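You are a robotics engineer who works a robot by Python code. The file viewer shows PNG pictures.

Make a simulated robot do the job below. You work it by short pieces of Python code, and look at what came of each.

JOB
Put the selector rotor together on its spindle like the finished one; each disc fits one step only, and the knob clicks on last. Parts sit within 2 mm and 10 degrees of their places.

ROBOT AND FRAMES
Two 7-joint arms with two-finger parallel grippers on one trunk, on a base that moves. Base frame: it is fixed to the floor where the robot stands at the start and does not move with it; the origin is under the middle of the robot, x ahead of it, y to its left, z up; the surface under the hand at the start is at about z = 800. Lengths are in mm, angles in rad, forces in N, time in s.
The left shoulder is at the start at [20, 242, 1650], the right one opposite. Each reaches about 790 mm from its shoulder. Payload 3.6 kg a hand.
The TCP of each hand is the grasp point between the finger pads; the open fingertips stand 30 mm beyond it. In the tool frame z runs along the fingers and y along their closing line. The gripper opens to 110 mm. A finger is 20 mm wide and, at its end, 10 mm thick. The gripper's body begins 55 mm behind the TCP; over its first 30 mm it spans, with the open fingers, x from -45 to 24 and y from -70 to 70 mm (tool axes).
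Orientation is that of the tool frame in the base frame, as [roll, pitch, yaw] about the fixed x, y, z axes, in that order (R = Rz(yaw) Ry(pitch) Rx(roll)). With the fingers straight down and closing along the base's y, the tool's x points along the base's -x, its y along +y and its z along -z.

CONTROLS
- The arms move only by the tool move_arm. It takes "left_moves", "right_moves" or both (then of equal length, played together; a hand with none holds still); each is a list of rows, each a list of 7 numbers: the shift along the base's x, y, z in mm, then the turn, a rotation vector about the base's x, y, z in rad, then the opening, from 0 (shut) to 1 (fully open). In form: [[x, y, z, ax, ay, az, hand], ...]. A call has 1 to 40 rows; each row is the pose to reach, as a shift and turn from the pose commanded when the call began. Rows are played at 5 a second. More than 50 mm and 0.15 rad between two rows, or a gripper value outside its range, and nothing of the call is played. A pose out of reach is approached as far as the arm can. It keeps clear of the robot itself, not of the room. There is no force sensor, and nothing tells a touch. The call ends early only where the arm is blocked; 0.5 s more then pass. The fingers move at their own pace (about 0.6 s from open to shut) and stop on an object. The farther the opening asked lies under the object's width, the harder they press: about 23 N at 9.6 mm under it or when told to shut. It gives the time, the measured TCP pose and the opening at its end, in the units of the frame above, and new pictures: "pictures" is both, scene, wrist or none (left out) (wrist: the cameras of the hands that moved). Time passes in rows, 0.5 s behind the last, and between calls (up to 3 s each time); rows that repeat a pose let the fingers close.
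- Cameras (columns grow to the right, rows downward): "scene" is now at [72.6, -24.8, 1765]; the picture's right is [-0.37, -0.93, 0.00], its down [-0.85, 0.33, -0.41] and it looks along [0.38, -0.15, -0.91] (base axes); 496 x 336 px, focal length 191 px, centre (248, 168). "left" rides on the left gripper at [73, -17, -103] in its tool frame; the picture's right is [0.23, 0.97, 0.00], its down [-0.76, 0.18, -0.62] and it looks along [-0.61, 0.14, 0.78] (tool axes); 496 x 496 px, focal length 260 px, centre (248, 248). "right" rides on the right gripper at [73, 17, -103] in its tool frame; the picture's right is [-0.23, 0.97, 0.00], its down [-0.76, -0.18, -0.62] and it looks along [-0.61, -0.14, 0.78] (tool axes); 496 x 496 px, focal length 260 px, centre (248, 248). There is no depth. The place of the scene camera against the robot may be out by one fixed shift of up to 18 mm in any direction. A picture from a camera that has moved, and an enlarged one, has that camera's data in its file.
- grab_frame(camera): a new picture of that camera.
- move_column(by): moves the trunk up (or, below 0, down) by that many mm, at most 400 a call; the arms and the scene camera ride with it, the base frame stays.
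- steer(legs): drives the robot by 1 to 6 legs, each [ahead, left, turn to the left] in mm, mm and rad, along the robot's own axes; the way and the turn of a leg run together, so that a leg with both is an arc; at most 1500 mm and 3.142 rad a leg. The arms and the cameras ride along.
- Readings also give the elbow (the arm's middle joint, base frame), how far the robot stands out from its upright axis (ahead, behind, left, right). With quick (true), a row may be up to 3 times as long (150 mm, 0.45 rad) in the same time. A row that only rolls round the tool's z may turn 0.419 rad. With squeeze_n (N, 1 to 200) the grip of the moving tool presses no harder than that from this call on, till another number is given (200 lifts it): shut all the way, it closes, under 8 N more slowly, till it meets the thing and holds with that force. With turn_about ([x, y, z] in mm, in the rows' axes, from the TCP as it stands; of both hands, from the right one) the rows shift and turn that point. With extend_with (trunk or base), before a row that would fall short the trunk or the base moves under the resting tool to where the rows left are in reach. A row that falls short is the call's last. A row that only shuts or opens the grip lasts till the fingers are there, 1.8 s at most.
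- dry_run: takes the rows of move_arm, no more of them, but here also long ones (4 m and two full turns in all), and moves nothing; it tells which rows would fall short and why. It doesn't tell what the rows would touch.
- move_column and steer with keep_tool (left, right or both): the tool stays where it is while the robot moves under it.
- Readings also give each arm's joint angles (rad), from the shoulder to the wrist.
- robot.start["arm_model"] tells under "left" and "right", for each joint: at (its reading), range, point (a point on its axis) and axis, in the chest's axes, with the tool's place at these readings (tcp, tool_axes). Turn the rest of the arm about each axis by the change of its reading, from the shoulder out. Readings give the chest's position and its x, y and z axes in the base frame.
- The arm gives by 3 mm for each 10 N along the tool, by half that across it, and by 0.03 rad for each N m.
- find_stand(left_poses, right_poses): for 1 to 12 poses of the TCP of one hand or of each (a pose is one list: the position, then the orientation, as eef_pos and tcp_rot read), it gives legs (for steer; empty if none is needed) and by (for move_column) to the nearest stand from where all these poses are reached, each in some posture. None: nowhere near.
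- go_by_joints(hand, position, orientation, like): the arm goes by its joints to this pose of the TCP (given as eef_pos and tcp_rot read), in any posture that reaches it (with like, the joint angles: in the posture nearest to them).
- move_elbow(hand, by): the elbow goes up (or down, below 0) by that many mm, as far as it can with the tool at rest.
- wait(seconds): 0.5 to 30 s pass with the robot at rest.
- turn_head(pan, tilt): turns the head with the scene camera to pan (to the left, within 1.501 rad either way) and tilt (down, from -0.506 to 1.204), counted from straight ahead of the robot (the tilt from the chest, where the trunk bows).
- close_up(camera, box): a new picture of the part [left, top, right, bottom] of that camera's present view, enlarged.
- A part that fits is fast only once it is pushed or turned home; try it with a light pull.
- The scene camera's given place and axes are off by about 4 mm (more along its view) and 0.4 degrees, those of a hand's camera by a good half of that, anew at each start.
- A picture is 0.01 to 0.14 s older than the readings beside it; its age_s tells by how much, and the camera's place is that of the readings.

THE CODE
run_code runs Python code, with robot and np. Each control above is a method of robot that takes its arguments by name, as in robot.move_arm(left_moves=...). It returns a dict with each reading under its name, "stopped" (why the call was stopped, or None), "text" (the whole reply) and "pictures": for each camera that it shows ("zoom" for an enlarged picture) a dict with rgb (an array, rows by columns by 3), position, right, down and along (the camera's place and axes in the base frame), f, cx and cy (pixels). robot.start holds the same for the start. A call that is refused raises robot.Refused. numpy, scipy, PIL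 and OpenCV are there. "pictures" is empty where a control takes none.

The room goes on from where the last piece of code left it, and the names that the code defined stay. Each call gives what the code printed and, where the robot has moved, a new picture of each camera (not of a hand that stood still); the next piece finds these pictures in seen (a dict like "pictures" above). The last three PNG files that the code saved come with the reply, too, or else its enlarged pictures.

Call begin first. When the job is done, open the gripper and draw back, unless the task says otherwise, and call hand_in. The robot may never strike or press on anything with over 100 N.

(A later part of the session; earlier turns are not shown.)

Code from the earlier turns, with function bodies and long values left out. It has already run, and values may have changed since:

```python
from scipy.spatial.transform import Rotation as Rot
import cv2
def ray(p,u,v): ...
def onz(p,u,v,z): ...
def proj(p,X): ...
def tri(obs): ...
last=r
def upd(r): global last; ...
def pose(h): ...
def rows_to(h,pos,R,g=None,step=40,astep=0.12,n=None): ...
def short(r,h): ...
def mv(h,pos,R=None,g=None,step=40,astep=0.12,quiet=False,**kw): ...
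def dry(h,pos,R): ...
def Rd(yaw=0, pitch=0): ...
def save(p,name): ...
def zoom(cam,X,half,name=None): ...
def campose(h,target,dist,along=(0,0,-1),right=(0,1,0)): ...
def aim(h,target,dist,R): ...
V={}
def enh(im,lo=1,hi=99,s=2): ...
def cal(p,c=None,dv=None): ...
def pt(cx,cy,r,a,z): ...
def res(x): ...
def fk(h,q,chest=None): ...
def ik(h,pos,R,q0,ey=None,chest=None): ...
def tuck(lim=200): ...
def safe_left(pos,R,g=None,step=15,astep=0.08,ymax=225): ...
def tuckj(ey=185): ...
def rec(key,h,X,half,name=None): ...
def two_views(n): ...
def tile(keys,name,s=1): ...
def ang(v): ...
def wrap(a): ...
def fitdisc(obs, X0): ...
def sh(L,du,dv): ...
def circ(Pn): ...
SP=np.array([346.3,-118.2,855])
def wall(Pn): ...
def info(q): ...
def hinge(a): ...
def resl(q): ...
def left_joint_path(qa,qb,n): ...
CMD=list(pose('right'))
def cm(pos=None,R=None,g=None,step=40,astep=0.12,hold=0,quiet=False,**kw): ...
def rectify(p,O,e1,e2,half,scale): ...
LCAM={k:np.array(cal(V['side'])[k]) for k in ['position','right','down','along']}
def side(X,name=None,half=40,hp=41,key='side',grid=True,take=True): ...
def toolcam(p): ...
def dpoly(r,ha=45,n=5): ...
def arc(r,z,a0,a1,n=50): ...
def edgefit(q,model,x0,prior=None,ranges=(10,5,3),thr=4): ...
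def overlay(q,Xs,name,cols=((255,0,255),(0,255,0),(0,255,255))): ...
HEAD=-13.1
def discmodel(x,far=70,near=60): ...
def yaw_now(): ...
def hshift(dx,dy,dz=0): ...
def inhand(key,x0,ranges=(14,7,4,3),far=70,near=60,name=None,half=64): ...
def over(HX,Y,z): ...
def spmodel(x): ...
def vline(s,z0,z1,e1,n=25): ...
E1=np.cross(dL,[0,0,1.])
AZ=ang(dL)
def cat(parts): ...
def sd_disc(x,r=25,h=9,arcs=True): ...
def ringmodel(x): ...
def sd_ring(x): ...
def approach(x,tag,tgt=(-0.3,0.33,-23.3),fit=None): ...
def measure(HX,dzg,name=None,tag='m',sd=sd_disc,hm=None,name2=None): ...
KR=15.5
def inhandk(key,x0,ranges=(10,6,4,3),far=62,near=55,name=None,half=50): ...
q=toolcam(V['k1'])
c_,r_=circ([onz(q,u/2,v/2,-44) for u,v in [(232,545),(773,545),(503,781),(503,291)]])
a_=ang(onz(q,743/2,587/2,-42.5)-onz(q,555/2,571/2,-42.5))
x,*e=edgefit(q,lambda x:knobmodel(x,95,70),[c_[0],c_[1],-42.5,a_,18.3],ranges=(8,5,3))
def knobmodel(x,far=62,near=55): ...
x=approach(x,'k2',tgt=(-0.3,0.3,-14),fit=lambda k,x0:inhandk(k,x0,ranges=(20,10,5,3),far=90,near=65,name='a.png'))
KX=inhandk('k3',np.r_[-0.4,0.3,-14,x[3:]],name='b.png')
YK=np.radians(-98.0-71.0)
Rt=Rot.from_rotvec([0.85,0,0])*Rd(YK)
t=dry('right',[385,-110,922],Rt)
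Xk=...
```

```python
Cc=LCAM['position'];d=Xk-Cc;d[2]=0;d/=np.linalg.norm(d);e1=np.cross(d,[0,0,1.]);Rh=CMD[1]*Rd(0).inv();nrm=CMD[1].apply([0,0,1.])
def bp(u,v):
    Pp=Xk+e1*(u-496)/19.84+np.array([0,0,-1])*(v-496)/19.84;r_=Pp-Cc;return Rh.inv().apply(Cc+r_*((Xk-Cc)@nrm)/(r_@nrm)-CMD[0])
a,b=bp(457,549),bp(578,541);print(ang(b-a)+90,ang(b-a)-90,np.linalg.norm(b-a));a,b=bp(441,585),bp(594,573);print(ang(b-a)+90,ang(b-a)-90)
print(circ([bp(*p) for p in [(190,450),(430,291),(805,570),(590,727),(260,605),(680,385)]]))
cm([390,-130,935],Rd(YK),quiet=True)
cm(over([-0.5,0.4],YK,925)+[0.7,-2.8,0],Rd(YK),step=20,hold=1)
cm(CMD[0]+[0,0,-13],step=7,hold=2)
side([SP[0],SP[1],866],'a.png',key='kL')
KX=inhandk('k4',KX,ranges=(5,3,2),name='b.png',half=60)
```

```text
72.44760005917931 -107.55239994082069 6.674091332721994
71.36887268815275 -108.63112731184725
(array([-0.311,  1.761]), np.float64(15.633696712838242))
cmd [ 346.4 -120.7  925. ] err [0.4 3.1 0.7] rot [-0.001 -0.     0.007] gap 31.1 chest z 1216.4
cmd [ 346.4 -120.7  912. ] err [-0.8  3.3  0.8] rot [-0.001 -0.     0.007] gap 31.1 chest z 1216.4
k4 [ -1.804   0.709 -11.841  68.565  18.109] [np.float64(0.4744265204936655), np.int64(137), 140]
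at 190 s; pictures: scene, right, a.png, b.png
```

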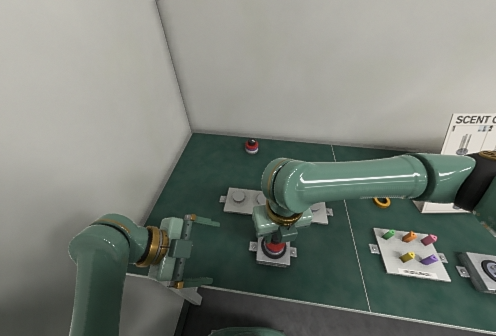

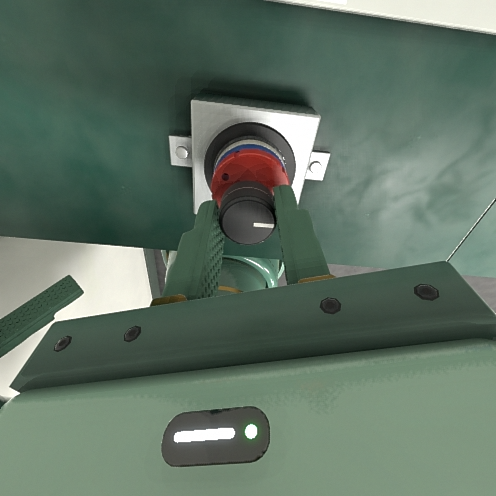

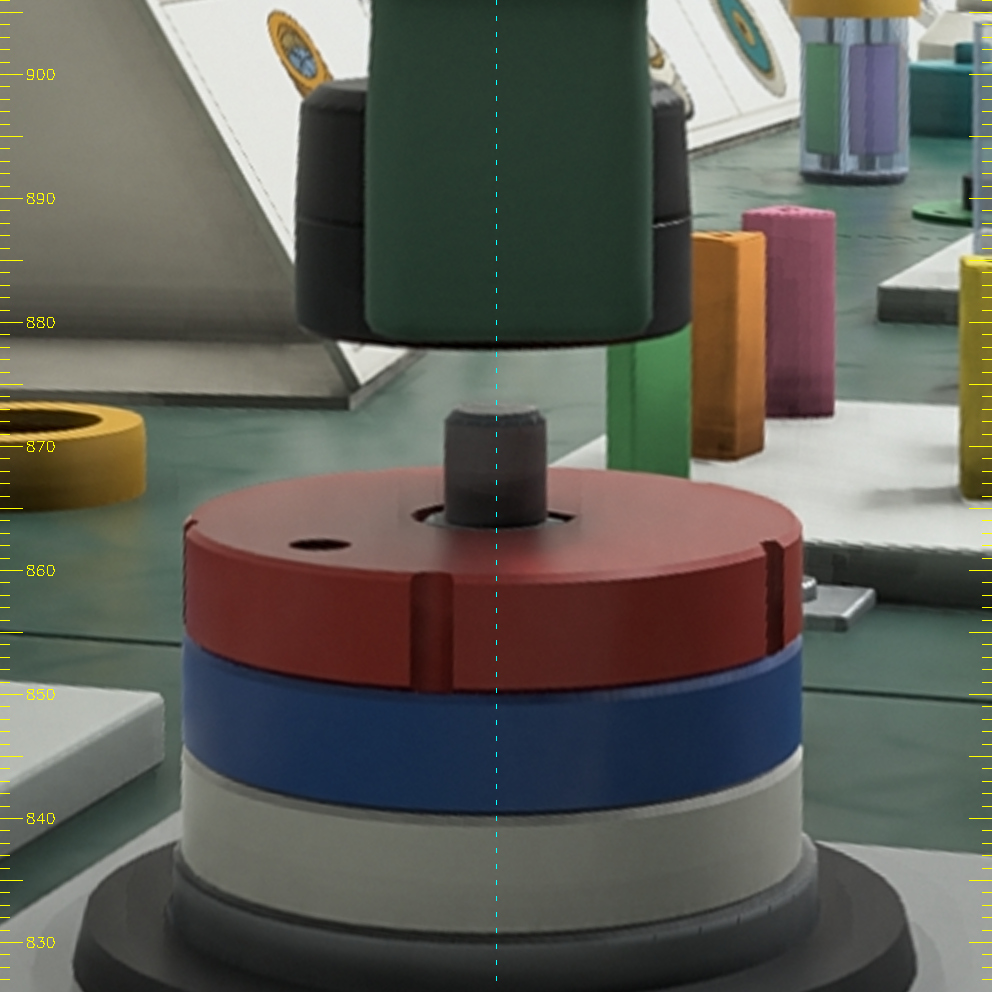

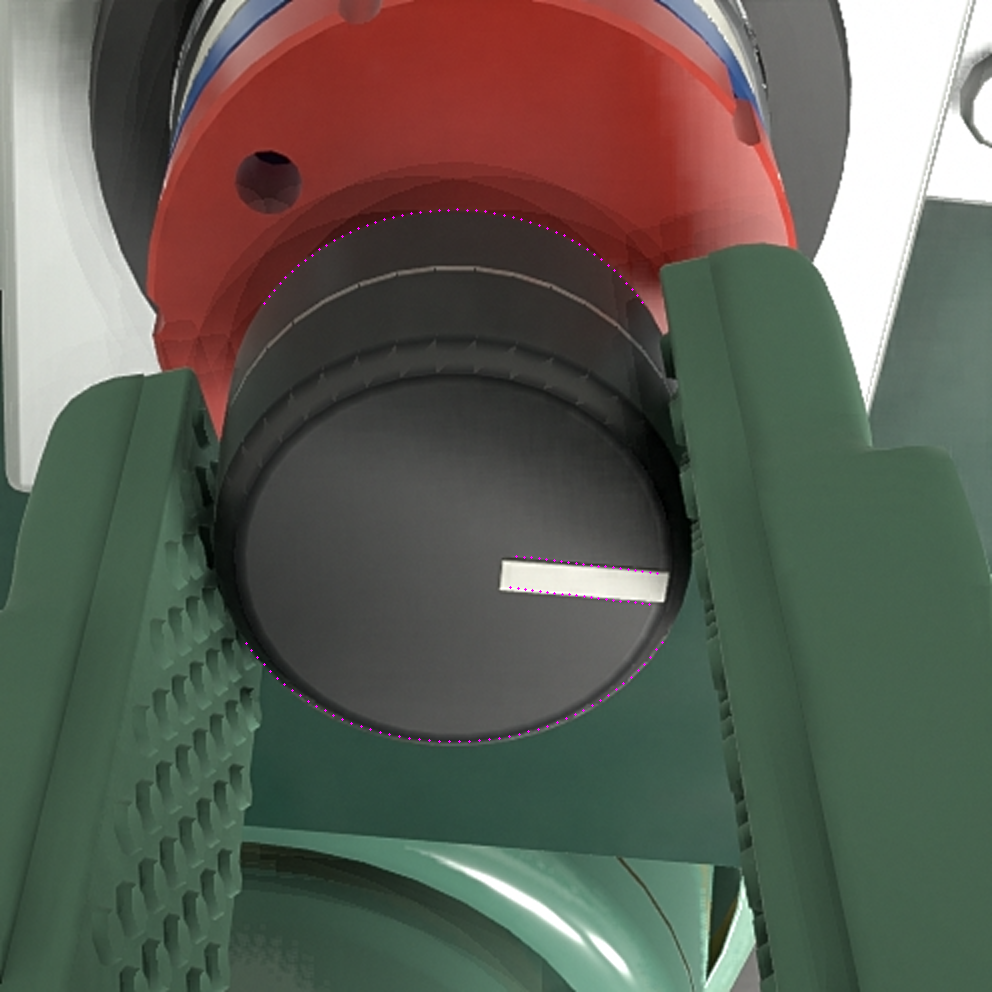

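```python
KX=np.array([-0.4,0.32,-13.4])
def sd_knob(x):
    X,T=cat([vline(16.02,1.8,8,E1),vline(-16.02,1.8,8,E1),arc(15.7,0.3,AZ+180+50,AZ+180+72,15),arc(15.7,0.3,AZ+180-72,AZ+180-50,15)])
    return X+np.r_[SP[:2],x[1]]+E1*x[0],T
def measurek(zb,name=None,name2=None):
    Rh=CMD[1]*Rd(0).inv()
    rec('kR','right',np.r_[SP[:2],862]+Rh.apply([-9,2,0]),76,name2);q=toolcam(V['kR'])
    xs,*e4=edgefit(q,ringmodel,[KX[0],KX[1],KX[2]-19.3-zb],ranges=(14,7,3,2));off=Rh.apply(KX-xs)
    side([SP[0],SP[1],862],name,key='kL')
    xr,*e1_=edgefit(V['kL'],sd_ring,[0,837],ranges=(8,4,2));xd,*e2_=edgefit(V['kL'],sd_knob,[off@E1,xr[1]+off[2]-19],ranges=(7,4,2))
    ds,dz=xd-xr
    lat=Rh.apply([np.sin(np.radians(-HEAD)),np.cos(np.radians(-HEAD)),0]);o=np.linalg.solve([E1[:2],lat[:2]],[ds,off@lat])
    print('hand off',off,np.round(e4,2),'| side ring',xr,'s',round(ds,2),'bottom above flange',round(dz,2),np.round(e2_,2),'| xy',o)
    return o,dz
o,dz=measurek(42.5)
cm(CMD[0]+np.r_[-o*0.85,37.8-dz],step=2,hold=2);o,dz=measurek(37.8)
for i in range(3):
    if np.abs(o).max()<0.35: break
    cm(CMD[0]+np.r_[-o*0.7,0],hold=2);o,dz=measurek(dz)
o,dz=measurek(dz,'a.png','b.png')
```

```text
hand off [-0.163  1.57  61.66 ] [ 0.24 90.   90.  ] | side ring [ -0.053 837.16 ] s -0.17 bottom above flange 42.43 [ 0.29 80.   80.  ] | xy [-0.086  1.567]
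cmd [ 346.5 -122.   907.4] err [-0.5  0.1  1.4] rot [0.    0.001 0.007] gap 31.1 chest z 1216.4
hand off [ 0.447 -0.689 57.334] [ 0.24 90.   90.  ] | side ring [ -0.065 837.161] s -0.55 bottom above flange 38.5 [ 0.46 80.   80.  ] | xy [ 0.669 -0.698]
cmd [ 346.  -121.5  907.4] err [-0.6  3.8 -0.5] rot [-0.001  0.001  0.005] gap 31.1 chest z 1216.4
hand off [-0.817  0.216 56.402] [ 0.24 90.   90.  ] | side ring [ -0.046 837.168] s 0.69 bottom above flange 37.5 [ 0.68 77.   80.  ] | xy [-0.734  0.213]
cmd [ 346.6 -121.7  907.4] err [-1.4  3.2  0.2] rot [0.    0.001 0.007] gap 31.1 chest z 1216.4
hand off [-0.437  0.273 57.02 ] [ 0.24 90.   90.  ] | side ring [ -0.047 837.173] s 0.31 bottom above flange 38.04 [ 0.59 80.   80.  ] | xy [-0.356  0.27 ]
cmd [ 346.8 -121.9  907.4] err [0.2 1.6 0.9] rot [0.    0.001 0.007] gap 31.1 chest z 1216.4
hand off [-0.096 -0.723 56.667] [ 0.24 90.   90.  ] | side ring [ -0.047 837.203] s 0.25 bottom above flange 37.77 [ 0.69 80.   80.  ] | xy [-0.133 -0.721]
hand off [-0.082 -0.722 56.727] [ 0.22 90.   90.  ] | side ring [ -0.045 837.201] s 0.24 bottom above flange 37.77 [ 0.78 80.   80.  ] | xy [-0.129 -0.72 ]
at 193 s; pictures: scene, right, b.png, a.png
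```

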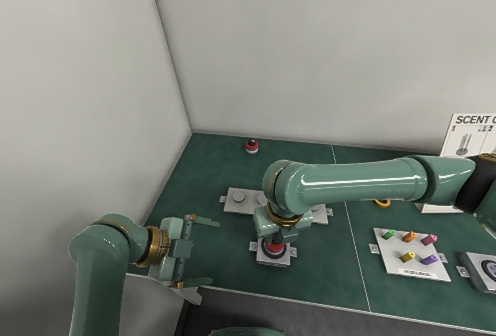

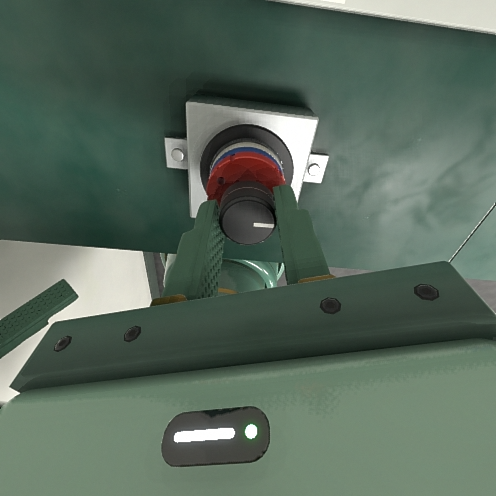

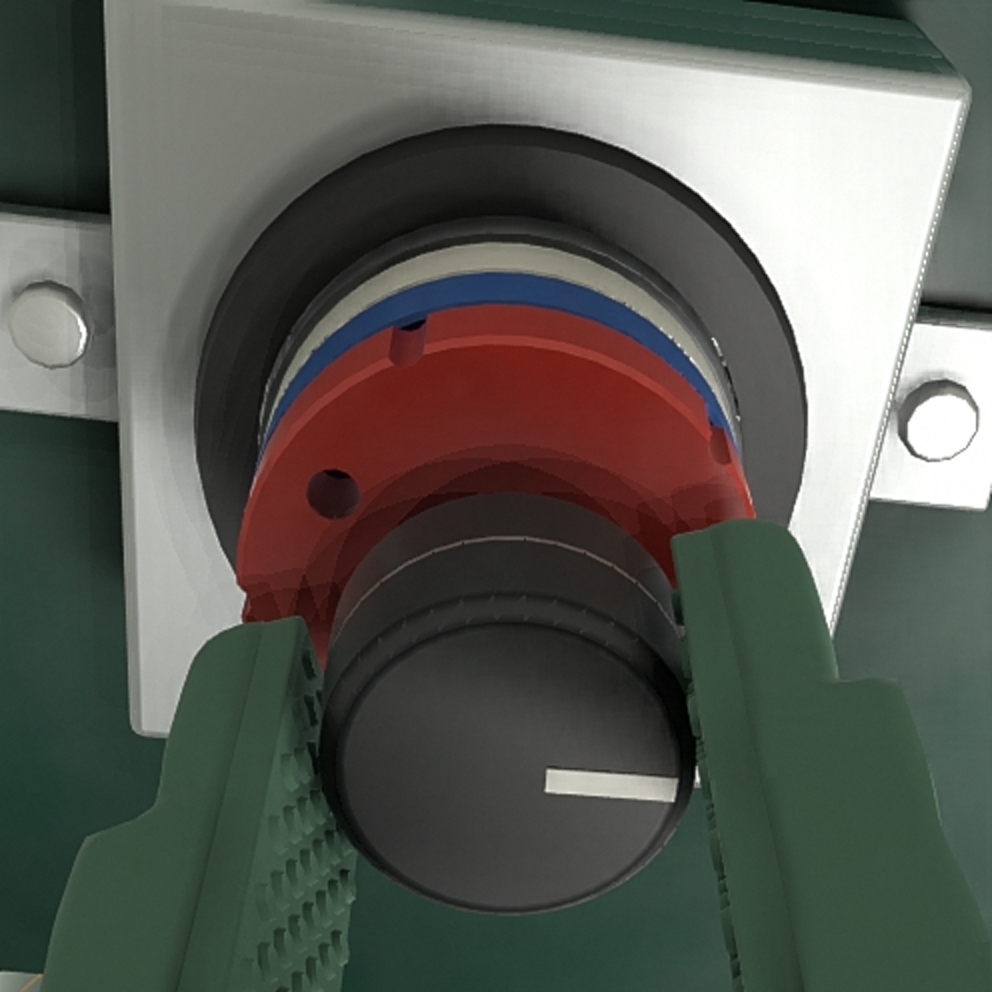

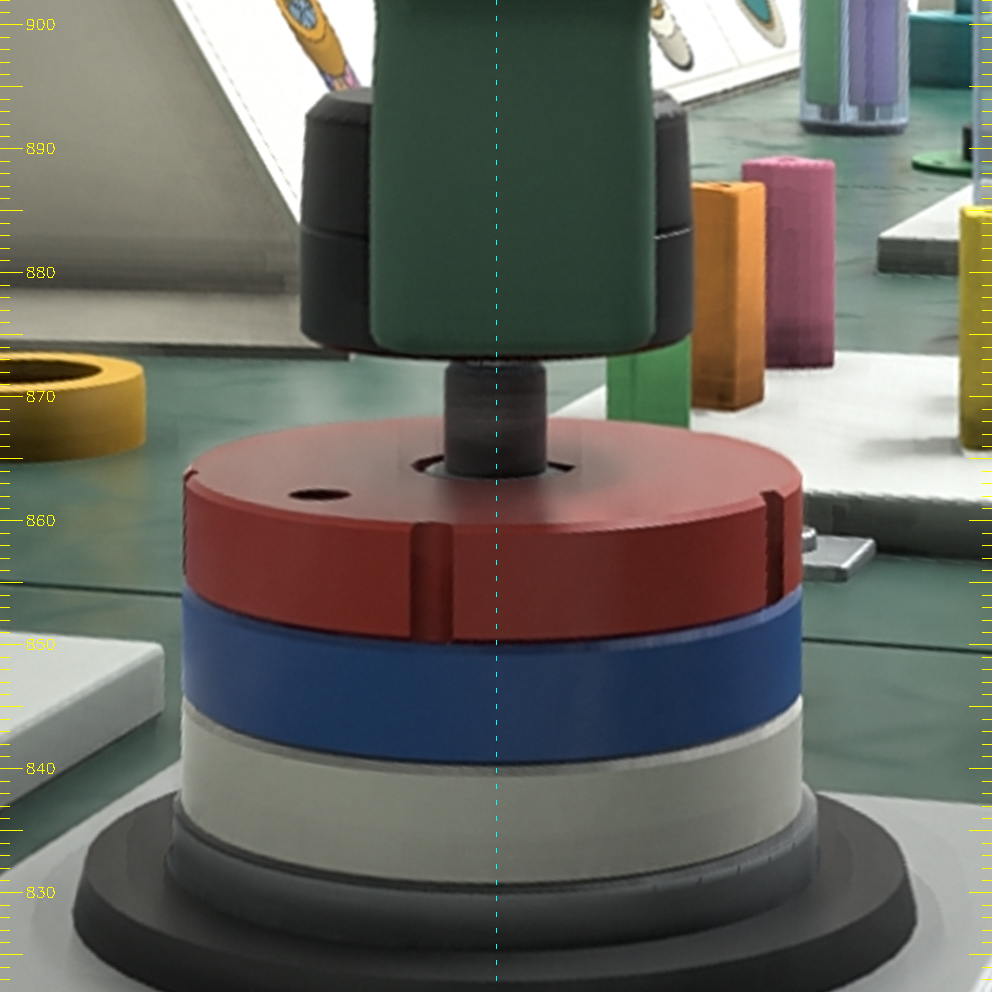

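```python
cm(CMD[0]+[0,0.25,-3.5],step=1,hold=2);o,dz=measurek(34.3)
cm(CMD[0]+np.r_[-o*0.4,-3.5],step=1,hold=2);o,dz=measurek(31,'a.png','b.png')
```

```text
cmd [ 346.8 -121.6  903.9] err [-1.   1.   0.7] rot [0.001 0.    0.007] gap 31.1 chest z 1216.4
hand off [ 0.285  0.001 52.781] [ 0.21 90.   90.  ] | side ring [ -0.09  837.178] s -0.46 bottom above flange 33.83 [ 0.48 78.   80.  ] | xy [ 0.469 -0.005]
cmd [ 346.6 -121.6  900.4] err [-0.6  2.3 -0.8] rot [0.    0.001 0.005] gap 31.1 chest z 1216.4
hand off [ 0.122  0.087 49.392] [ 0.23 90.   90.  ] | side ring [ -0.092 837.134] s -0.39 bottom above flange 30.68 [ 0.55 78.   80.  ] | xy [0.386 0.077]
at 195 s; pictures: scene, right, b.png, a.png
```

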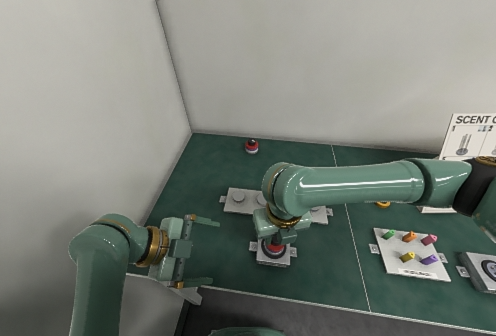

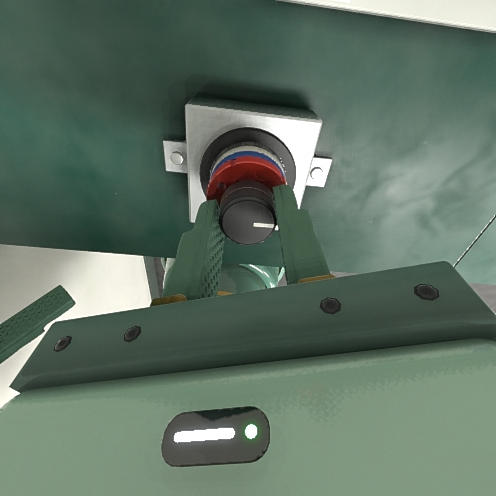

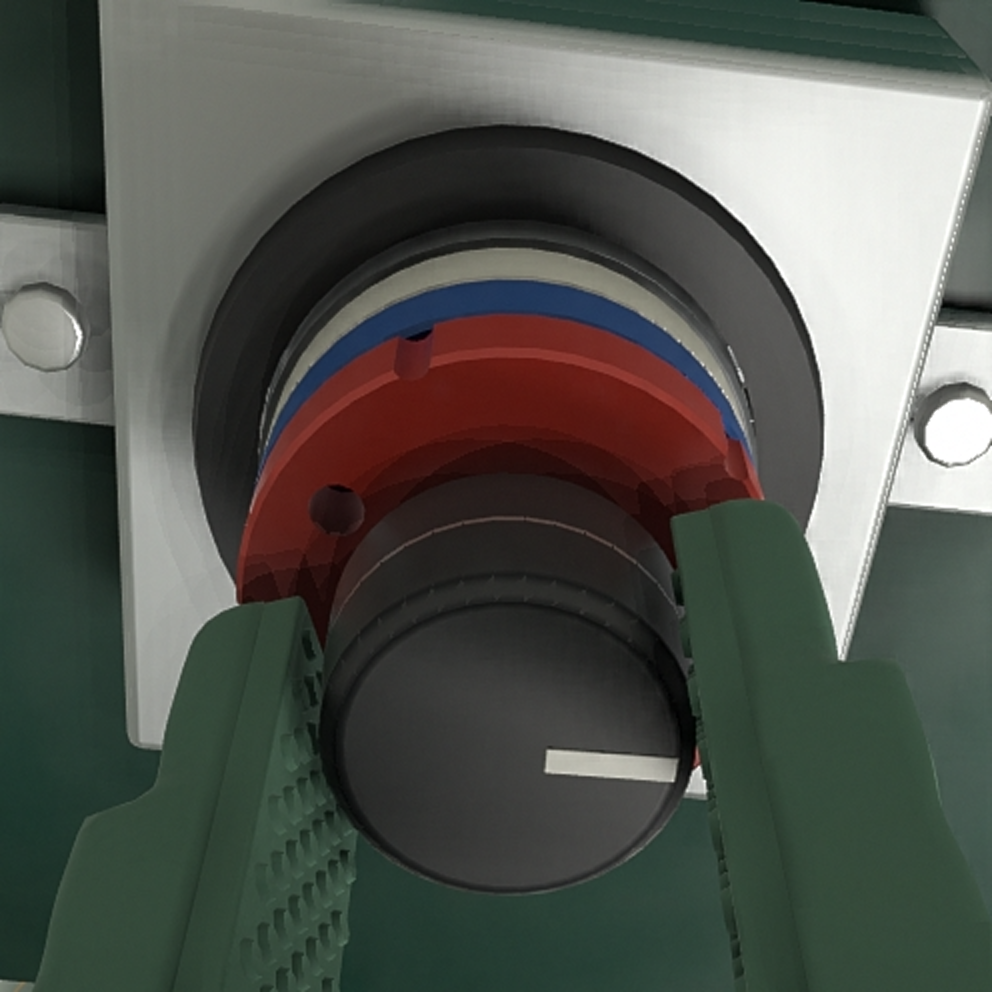

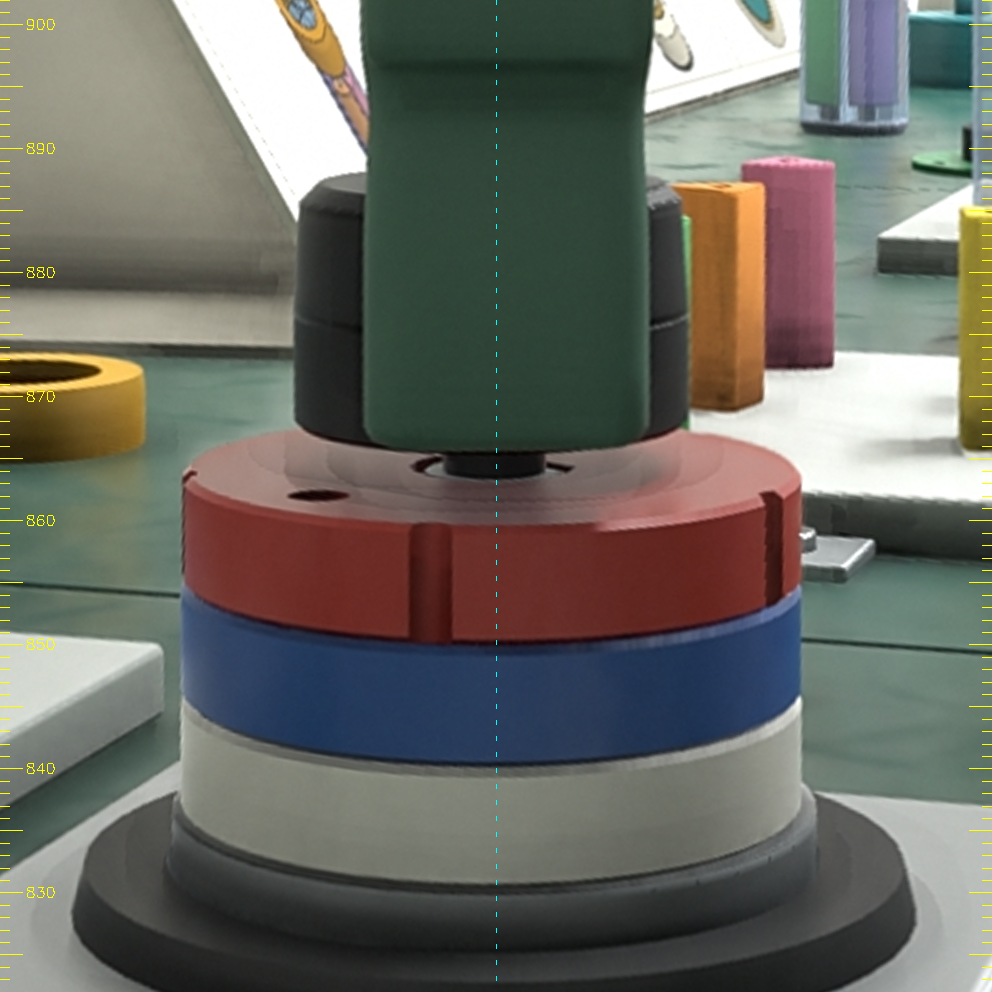

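```python
for i in range(5):
    cm(CMD[0]+[-0.05,0,-1.5],step=0.8,hold=2);o,dz=measurek(dz-1,'a.png','b.png')
```

```text
cmd [ 346.6 -121.6  898.9] err [-0.2  1.4 -1.6] rot [0.    0.001 0.005] gap 31.1 chest z 1216.4
hand off [-0.017 -0.075 47.03 ] [ 0. 90. 90.] | side ring [ -0.071 837.145] s -0.07 bottom above flange 28.11 [ 0.54 80.   80.  ] | xy [ 0.087 -0.079]
cmd [ 346.5 -121.6  897.4] err [-0.2  1.3 -0.5] rot [0.004 0.001 0.006] gap 31.1 chest z 1216.4
hand off [-0.153 -0.091 46.517] [ 0.22 90.   90.  ] | side ring [ -0.062 837.209] s 0.07 bottom above flange 27.61 [ 0.69 80.   80.  ] | xy [-0.059 -0.094]
cmd [ 346.5 -121.6  895.9] err [-0.2  1.6  0.9] rot [0.003 0.    0.004] gap 31.1 chest z 1216.5
hand off [-0.018  0.158 46.509] [ 0.21 90.   90.  ] | side ring [ -0.306 837.187] s 0.0 bottom above flange 27.51 [ 0.51 80.   80.  ] | xy [-0.03   0.159]
cmd [ 346.4 -121.6  894.4] err [-0.1  3.2  3.9] rot [ 0.003 -0.003  0.007] gap 31.1 chest z 1216.5
hand off [ 0.008  0.258 46.467] [ 0.24 90.   90.  ] | side ring [ -0.324 837.172] s 0.05 bottom above flange 27.46 [ 0.51 80.   80.  ] | xy [-0.097  0.262]
cmd [ 346.4 -121.6  892.9] err [0.  3.2 5.4] rot [ 0.003 -0.001  0.007] gap 31.1 chest z 1216.3
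hand off [-0.051  0.243 46.3  ] [ 0.24 90.   90.  ] | side ring [ -0.706 837.076] s 0.05 bottom above flange 27.47 [ 0.45 80.   80.  ] | xy [-0.09   0.244]
at 200 s; pictures: scene, right, b.png, a.png
```

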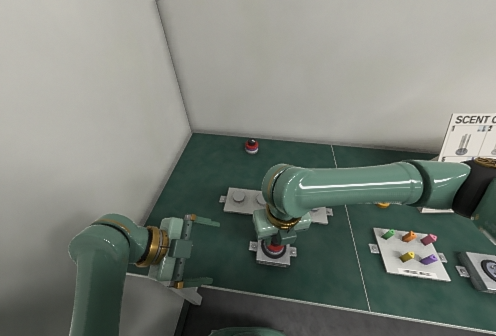

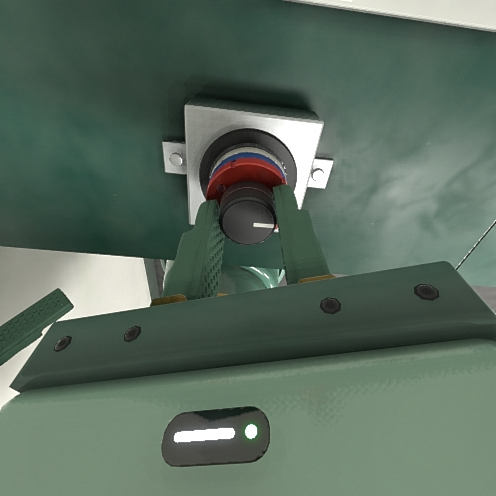

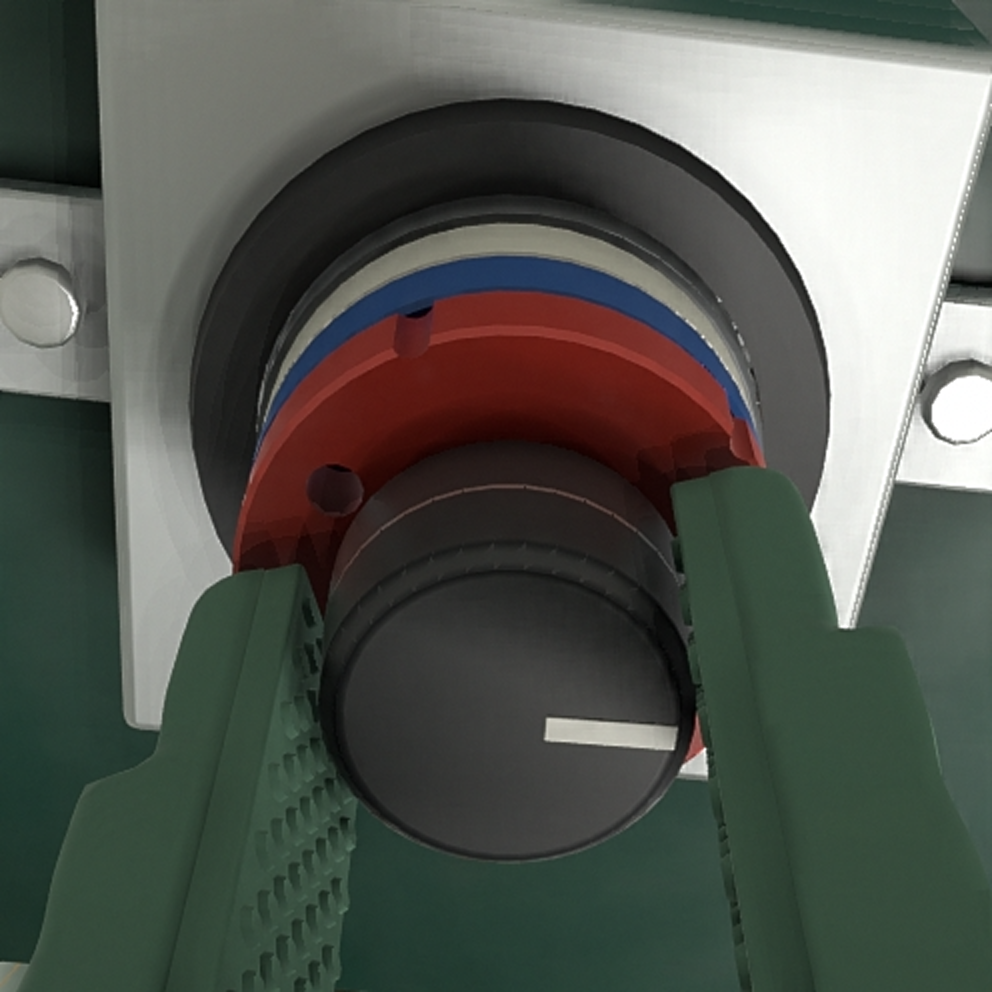

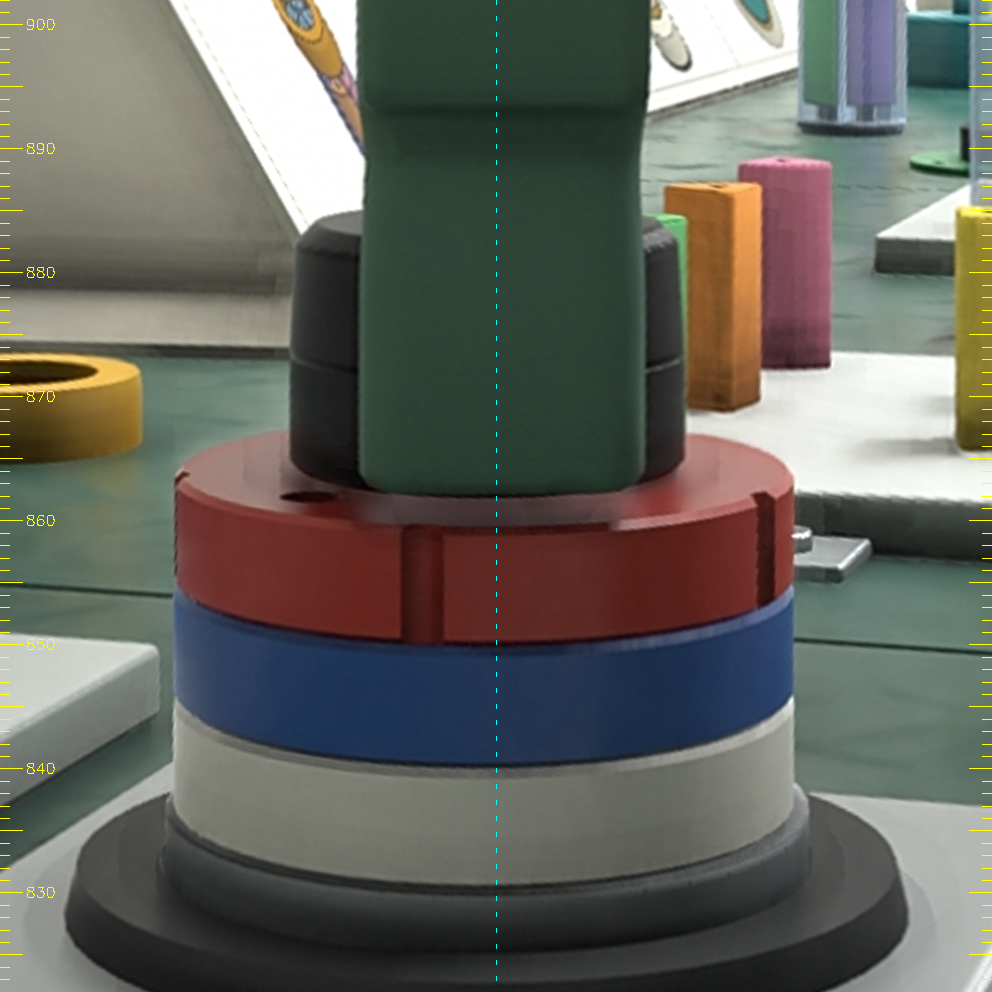

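```python
cm(CMD[0]+[0,0,4.4],step=1.5,hold=2);o,dz=measurek(27.5)
cm(CMD[0]+[0,0,2.3],step=0.8,hold=2);o,dz=measurek(28,'a.png','b.png')
```

```text
cmd [ 346.4 -121.6  897.3] err [0.  3.2 1.1] rot [-0.001  0.001  0.007] gap 31.1 chest z 1215.9
hand off [-0.091  0.277 46.395] [ 0.24 90.   90.  ] | side ring [ -0.116 836.964] s -0.05 bottom above flange 27.56 [ 0.54 80.   80.  ] | xy [0.009 0.274]
cmd [ 346.4 -121.6  899.6] err [ 0.   3.2 -1.2] rot [-0.    -0.001  0.005] gap 31.1 chest z 1216.3
hand off [-0.079  0.268 46.55 ] [ 0.25 90.   90.  ] | side ring [  0.271 837.108] s 0.07 bottom above flange 27.6 [ 0.5 80.  80. ] | xy [-0.112  0.269]
at 202 s; pictures: scene, b.png, a.png
```

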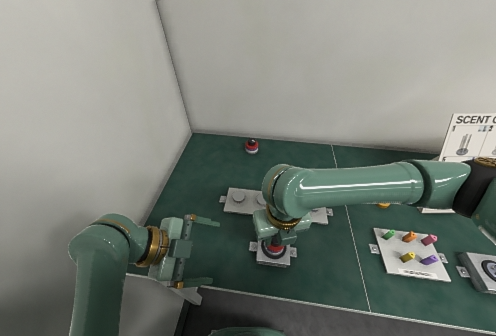

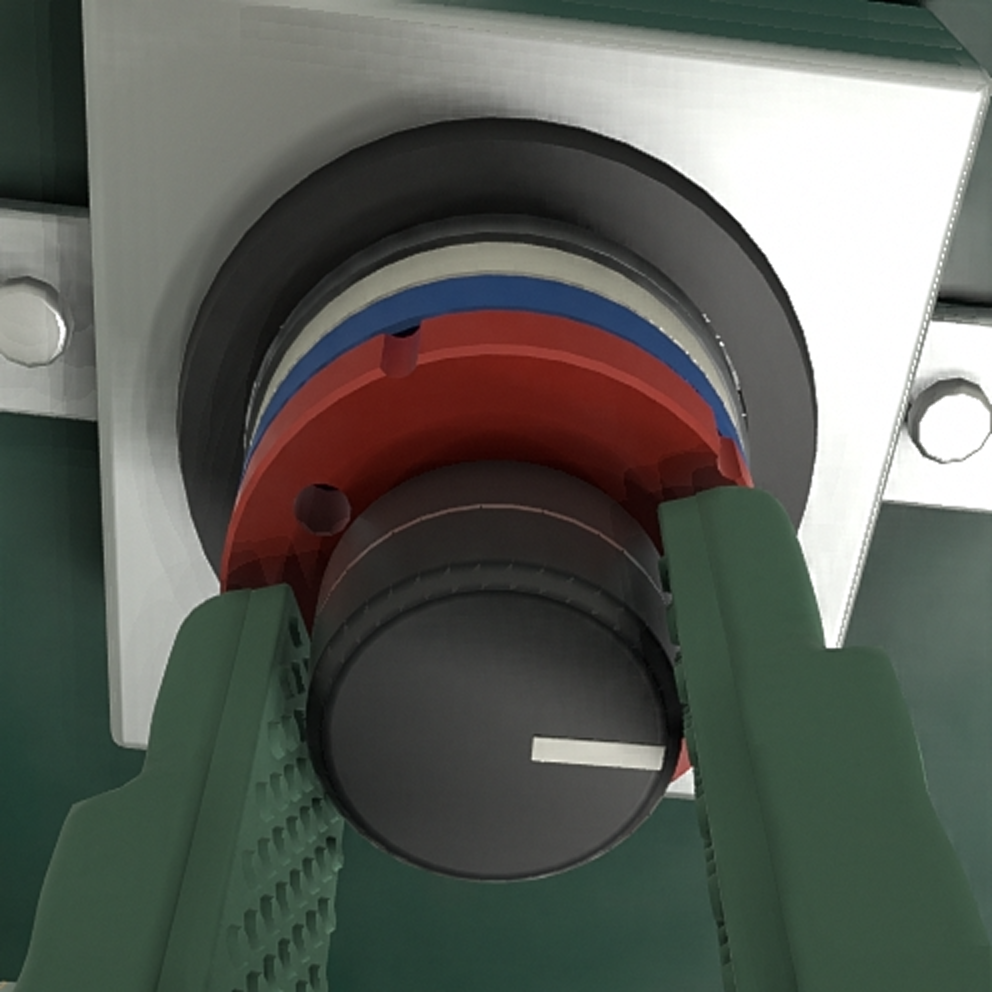

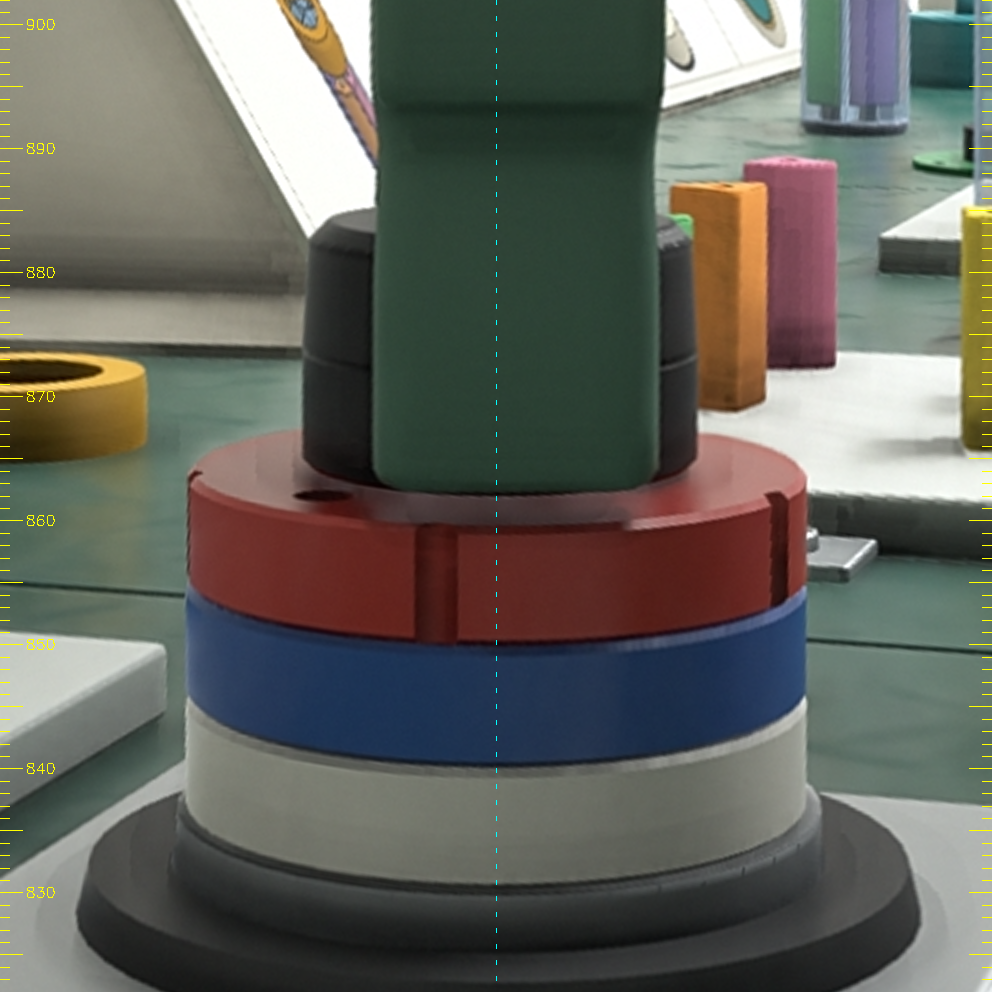

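```python
cm(CMD[0]+[0,0,-4.5],step=1.5,hold=2,quiet=True)
cm(CMD[0]+[0,0,2.3],hold=1,quiet=True)
cm(g=0.6,hold=2)
cm(CMD[0]+[0,0,50],step=12,hold=1)
side([SP[0],SP[1],856],'a.png',key='fin')
xr,*_=edgefit(V['fin'],sd_ring,[0,837],ranges=(8,4,2));xd,*_=edgefit(V['fin'],sd_knob,[0,864.5],ranges=(5,3,2));print(xd-xr)
z=rec('finR','right',[SP[0],SP[1],865],50,'b.png')
q=toolcam(z);Rh=CMD[1]*Rd(0).inv()
x,*e=edgefit(q,lambda x:knobmodel(x,90,60),[-0.4,0.3,-63.4,71,19],ranges=(14,7,4,2));print(x,e,'pointer',wrap(x[3]+np.degrees(yaw_now())))
```

```text
cmd [ 346.4 -121.6  897.4] err [-1.8  2.6 -0.8] rot [-0.    -0.001  0.005] gap 66.1 chest z 1215.7
cmd [ 346.4 -121.6  947.4] err [-0.5  2.1 -0.3] rot [-0.    -0.001  0.005] gap 66.1 chest z 1215.7
[ 0.05  27.578]
[ -0.651   0.664 -63.202  70.831  20.418] [np.float64(0.4030979854233253), np.int64(134), 140] pointer -98.16857043938094
at 206 s; pictures: scene, right, a.png, b.png
```

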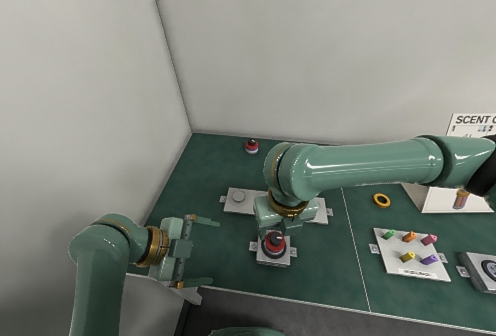

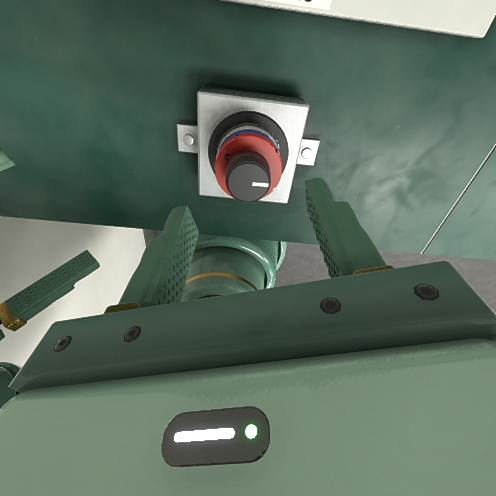

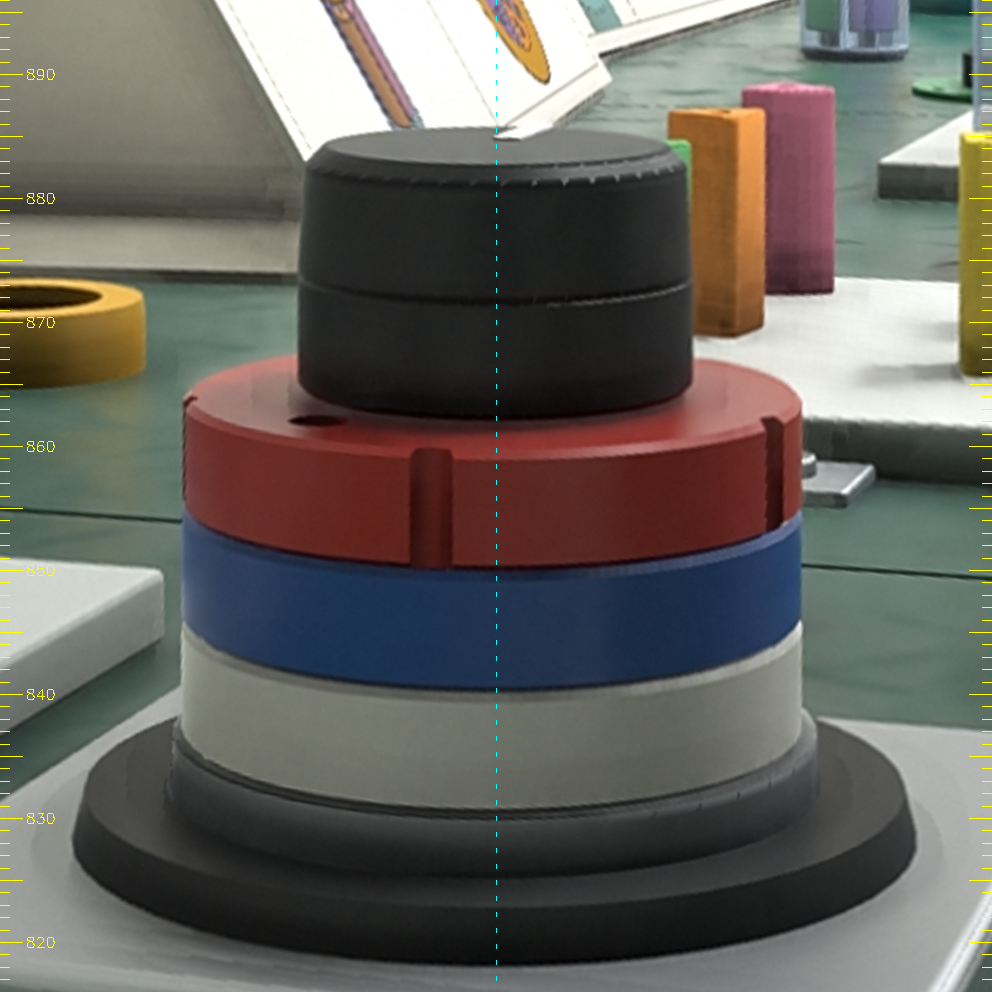

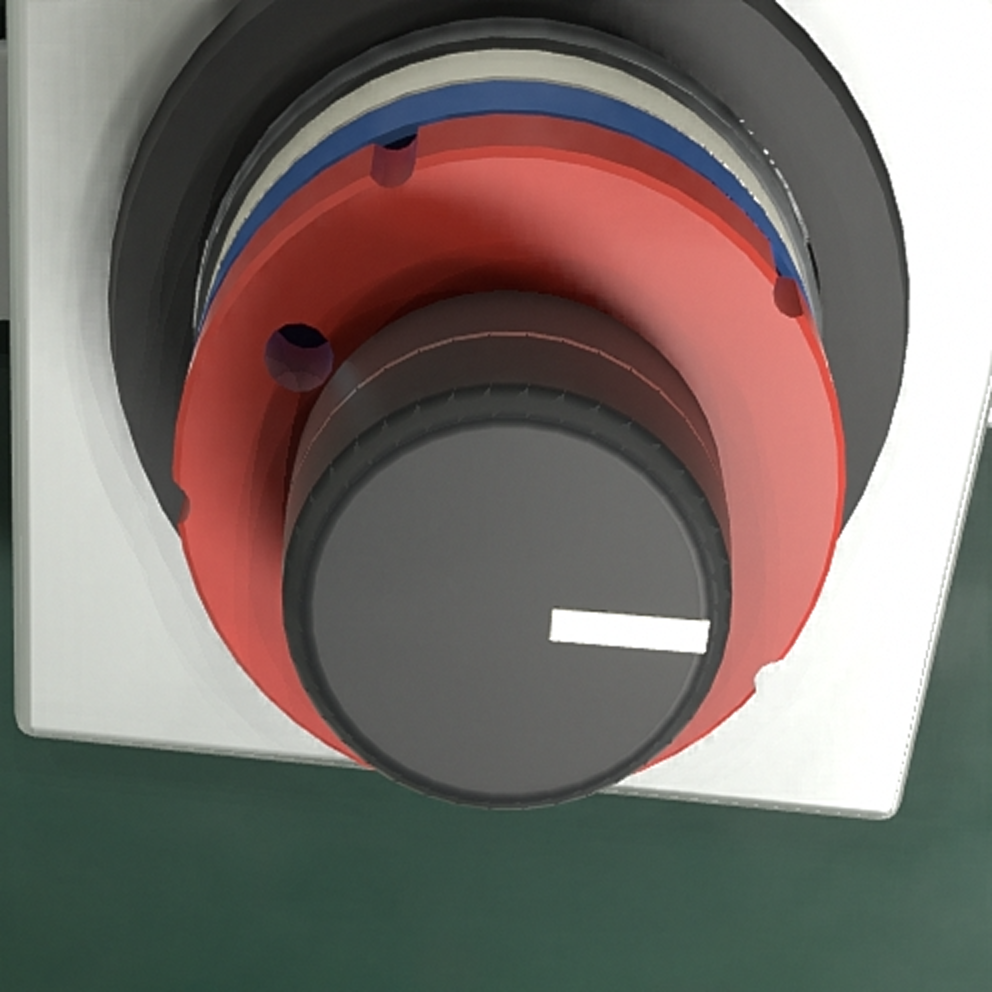

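```python
cm([430,-230,985],Rd(np.radians(100)),g=1.0)
for i in range(5):
    r=upd(robot.move_column(by=20))
    print(r['chest position'],r['left_eef_pos'],r['left_elbow'],r['right_eef_pos'],r['stopped'])
    if r['stopped'] or r['left_elbow'][1]>210: break
r=upd(robot.wait(seconds=2))
p=robot.grab_frame(camera='scene')['pictures']['scene']
u,v=proj(p,[500,-100,830]);z=robot.close_up(camera='scene',box=[int(u-105),int(v-70),int(u+105),int(v+70)])['pictures']['zoom']
save(cv2.resize(z['rgb'],None,fx=2,fy=2,interpolation=cv2.INTER_CUBIC),'a.png')
```

```text
cmd [ 430. -230.  985.] err [-1.2  1.   0. ] rot [-0.001  0.001  0.002] gap 109.9 chest z 1216.7
[41.3, -49.4, 1226.1] [314.2, 39.7, 910.0] [38.9, 261.8, 916.6] [430.2, -226.7, 995.0] the arm was blocked; the commanded pose is now the measured one
at 213 s; pictures: scene, right, left, a.png
```

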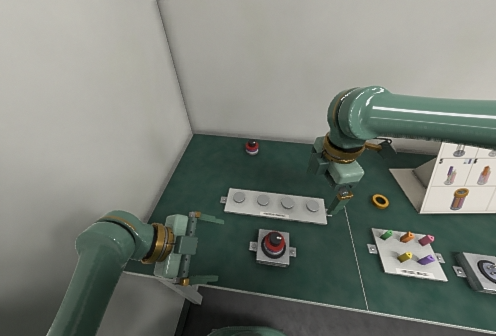

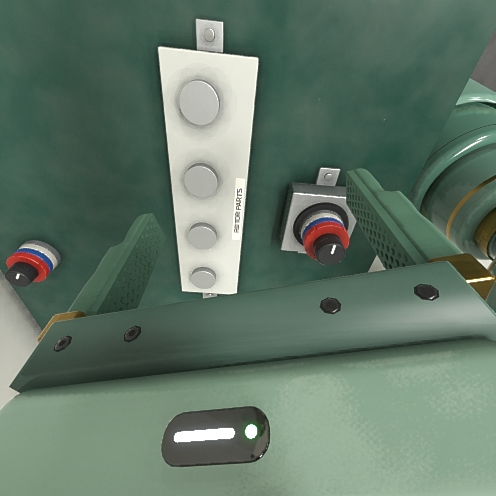

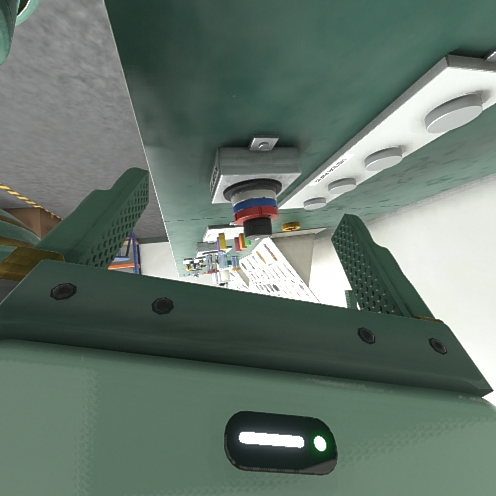

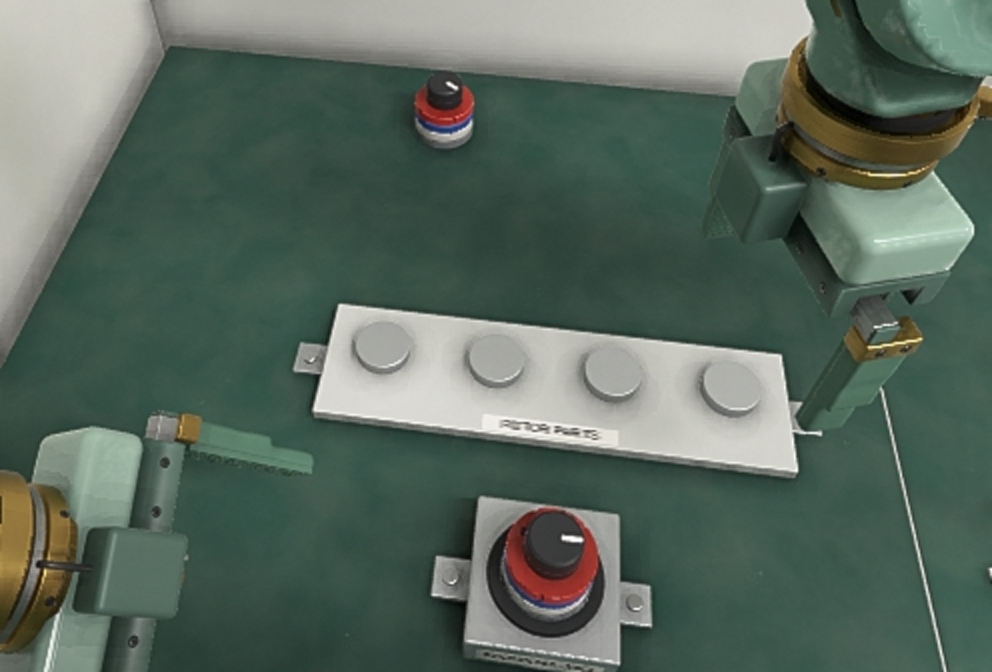

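```python
print(last['left_elbow'],last['left_joint angles'],last['stands out'])
ok=tuckj(185)
print(ok,last['left_eef_pos'],last['left_elbow'],last['stands out'],last['stopped'])
r=upd(robot.turn_head(pan=0.7,tilt=0.95))
```

```text
[38.9, 261.8, 916.6] [-0.058, 0.244, -0.22, 2.358, 1.47, -1.929, -0.56] [500.0, 271.0, 372.0, 503.0]
tucked [23.8, 201.5, 913.3] None
True [313.8, 39.4, 907.9] [23.8, 201.5, 913.3] [500.0, 271.0, 300.0, 503.0] None
at 216 s; pictures: scene
```

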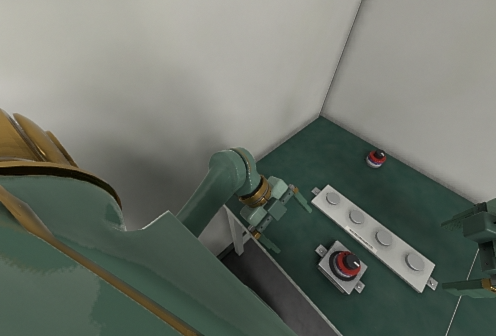

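Request:
hand_in()

```text
Handed in.
```

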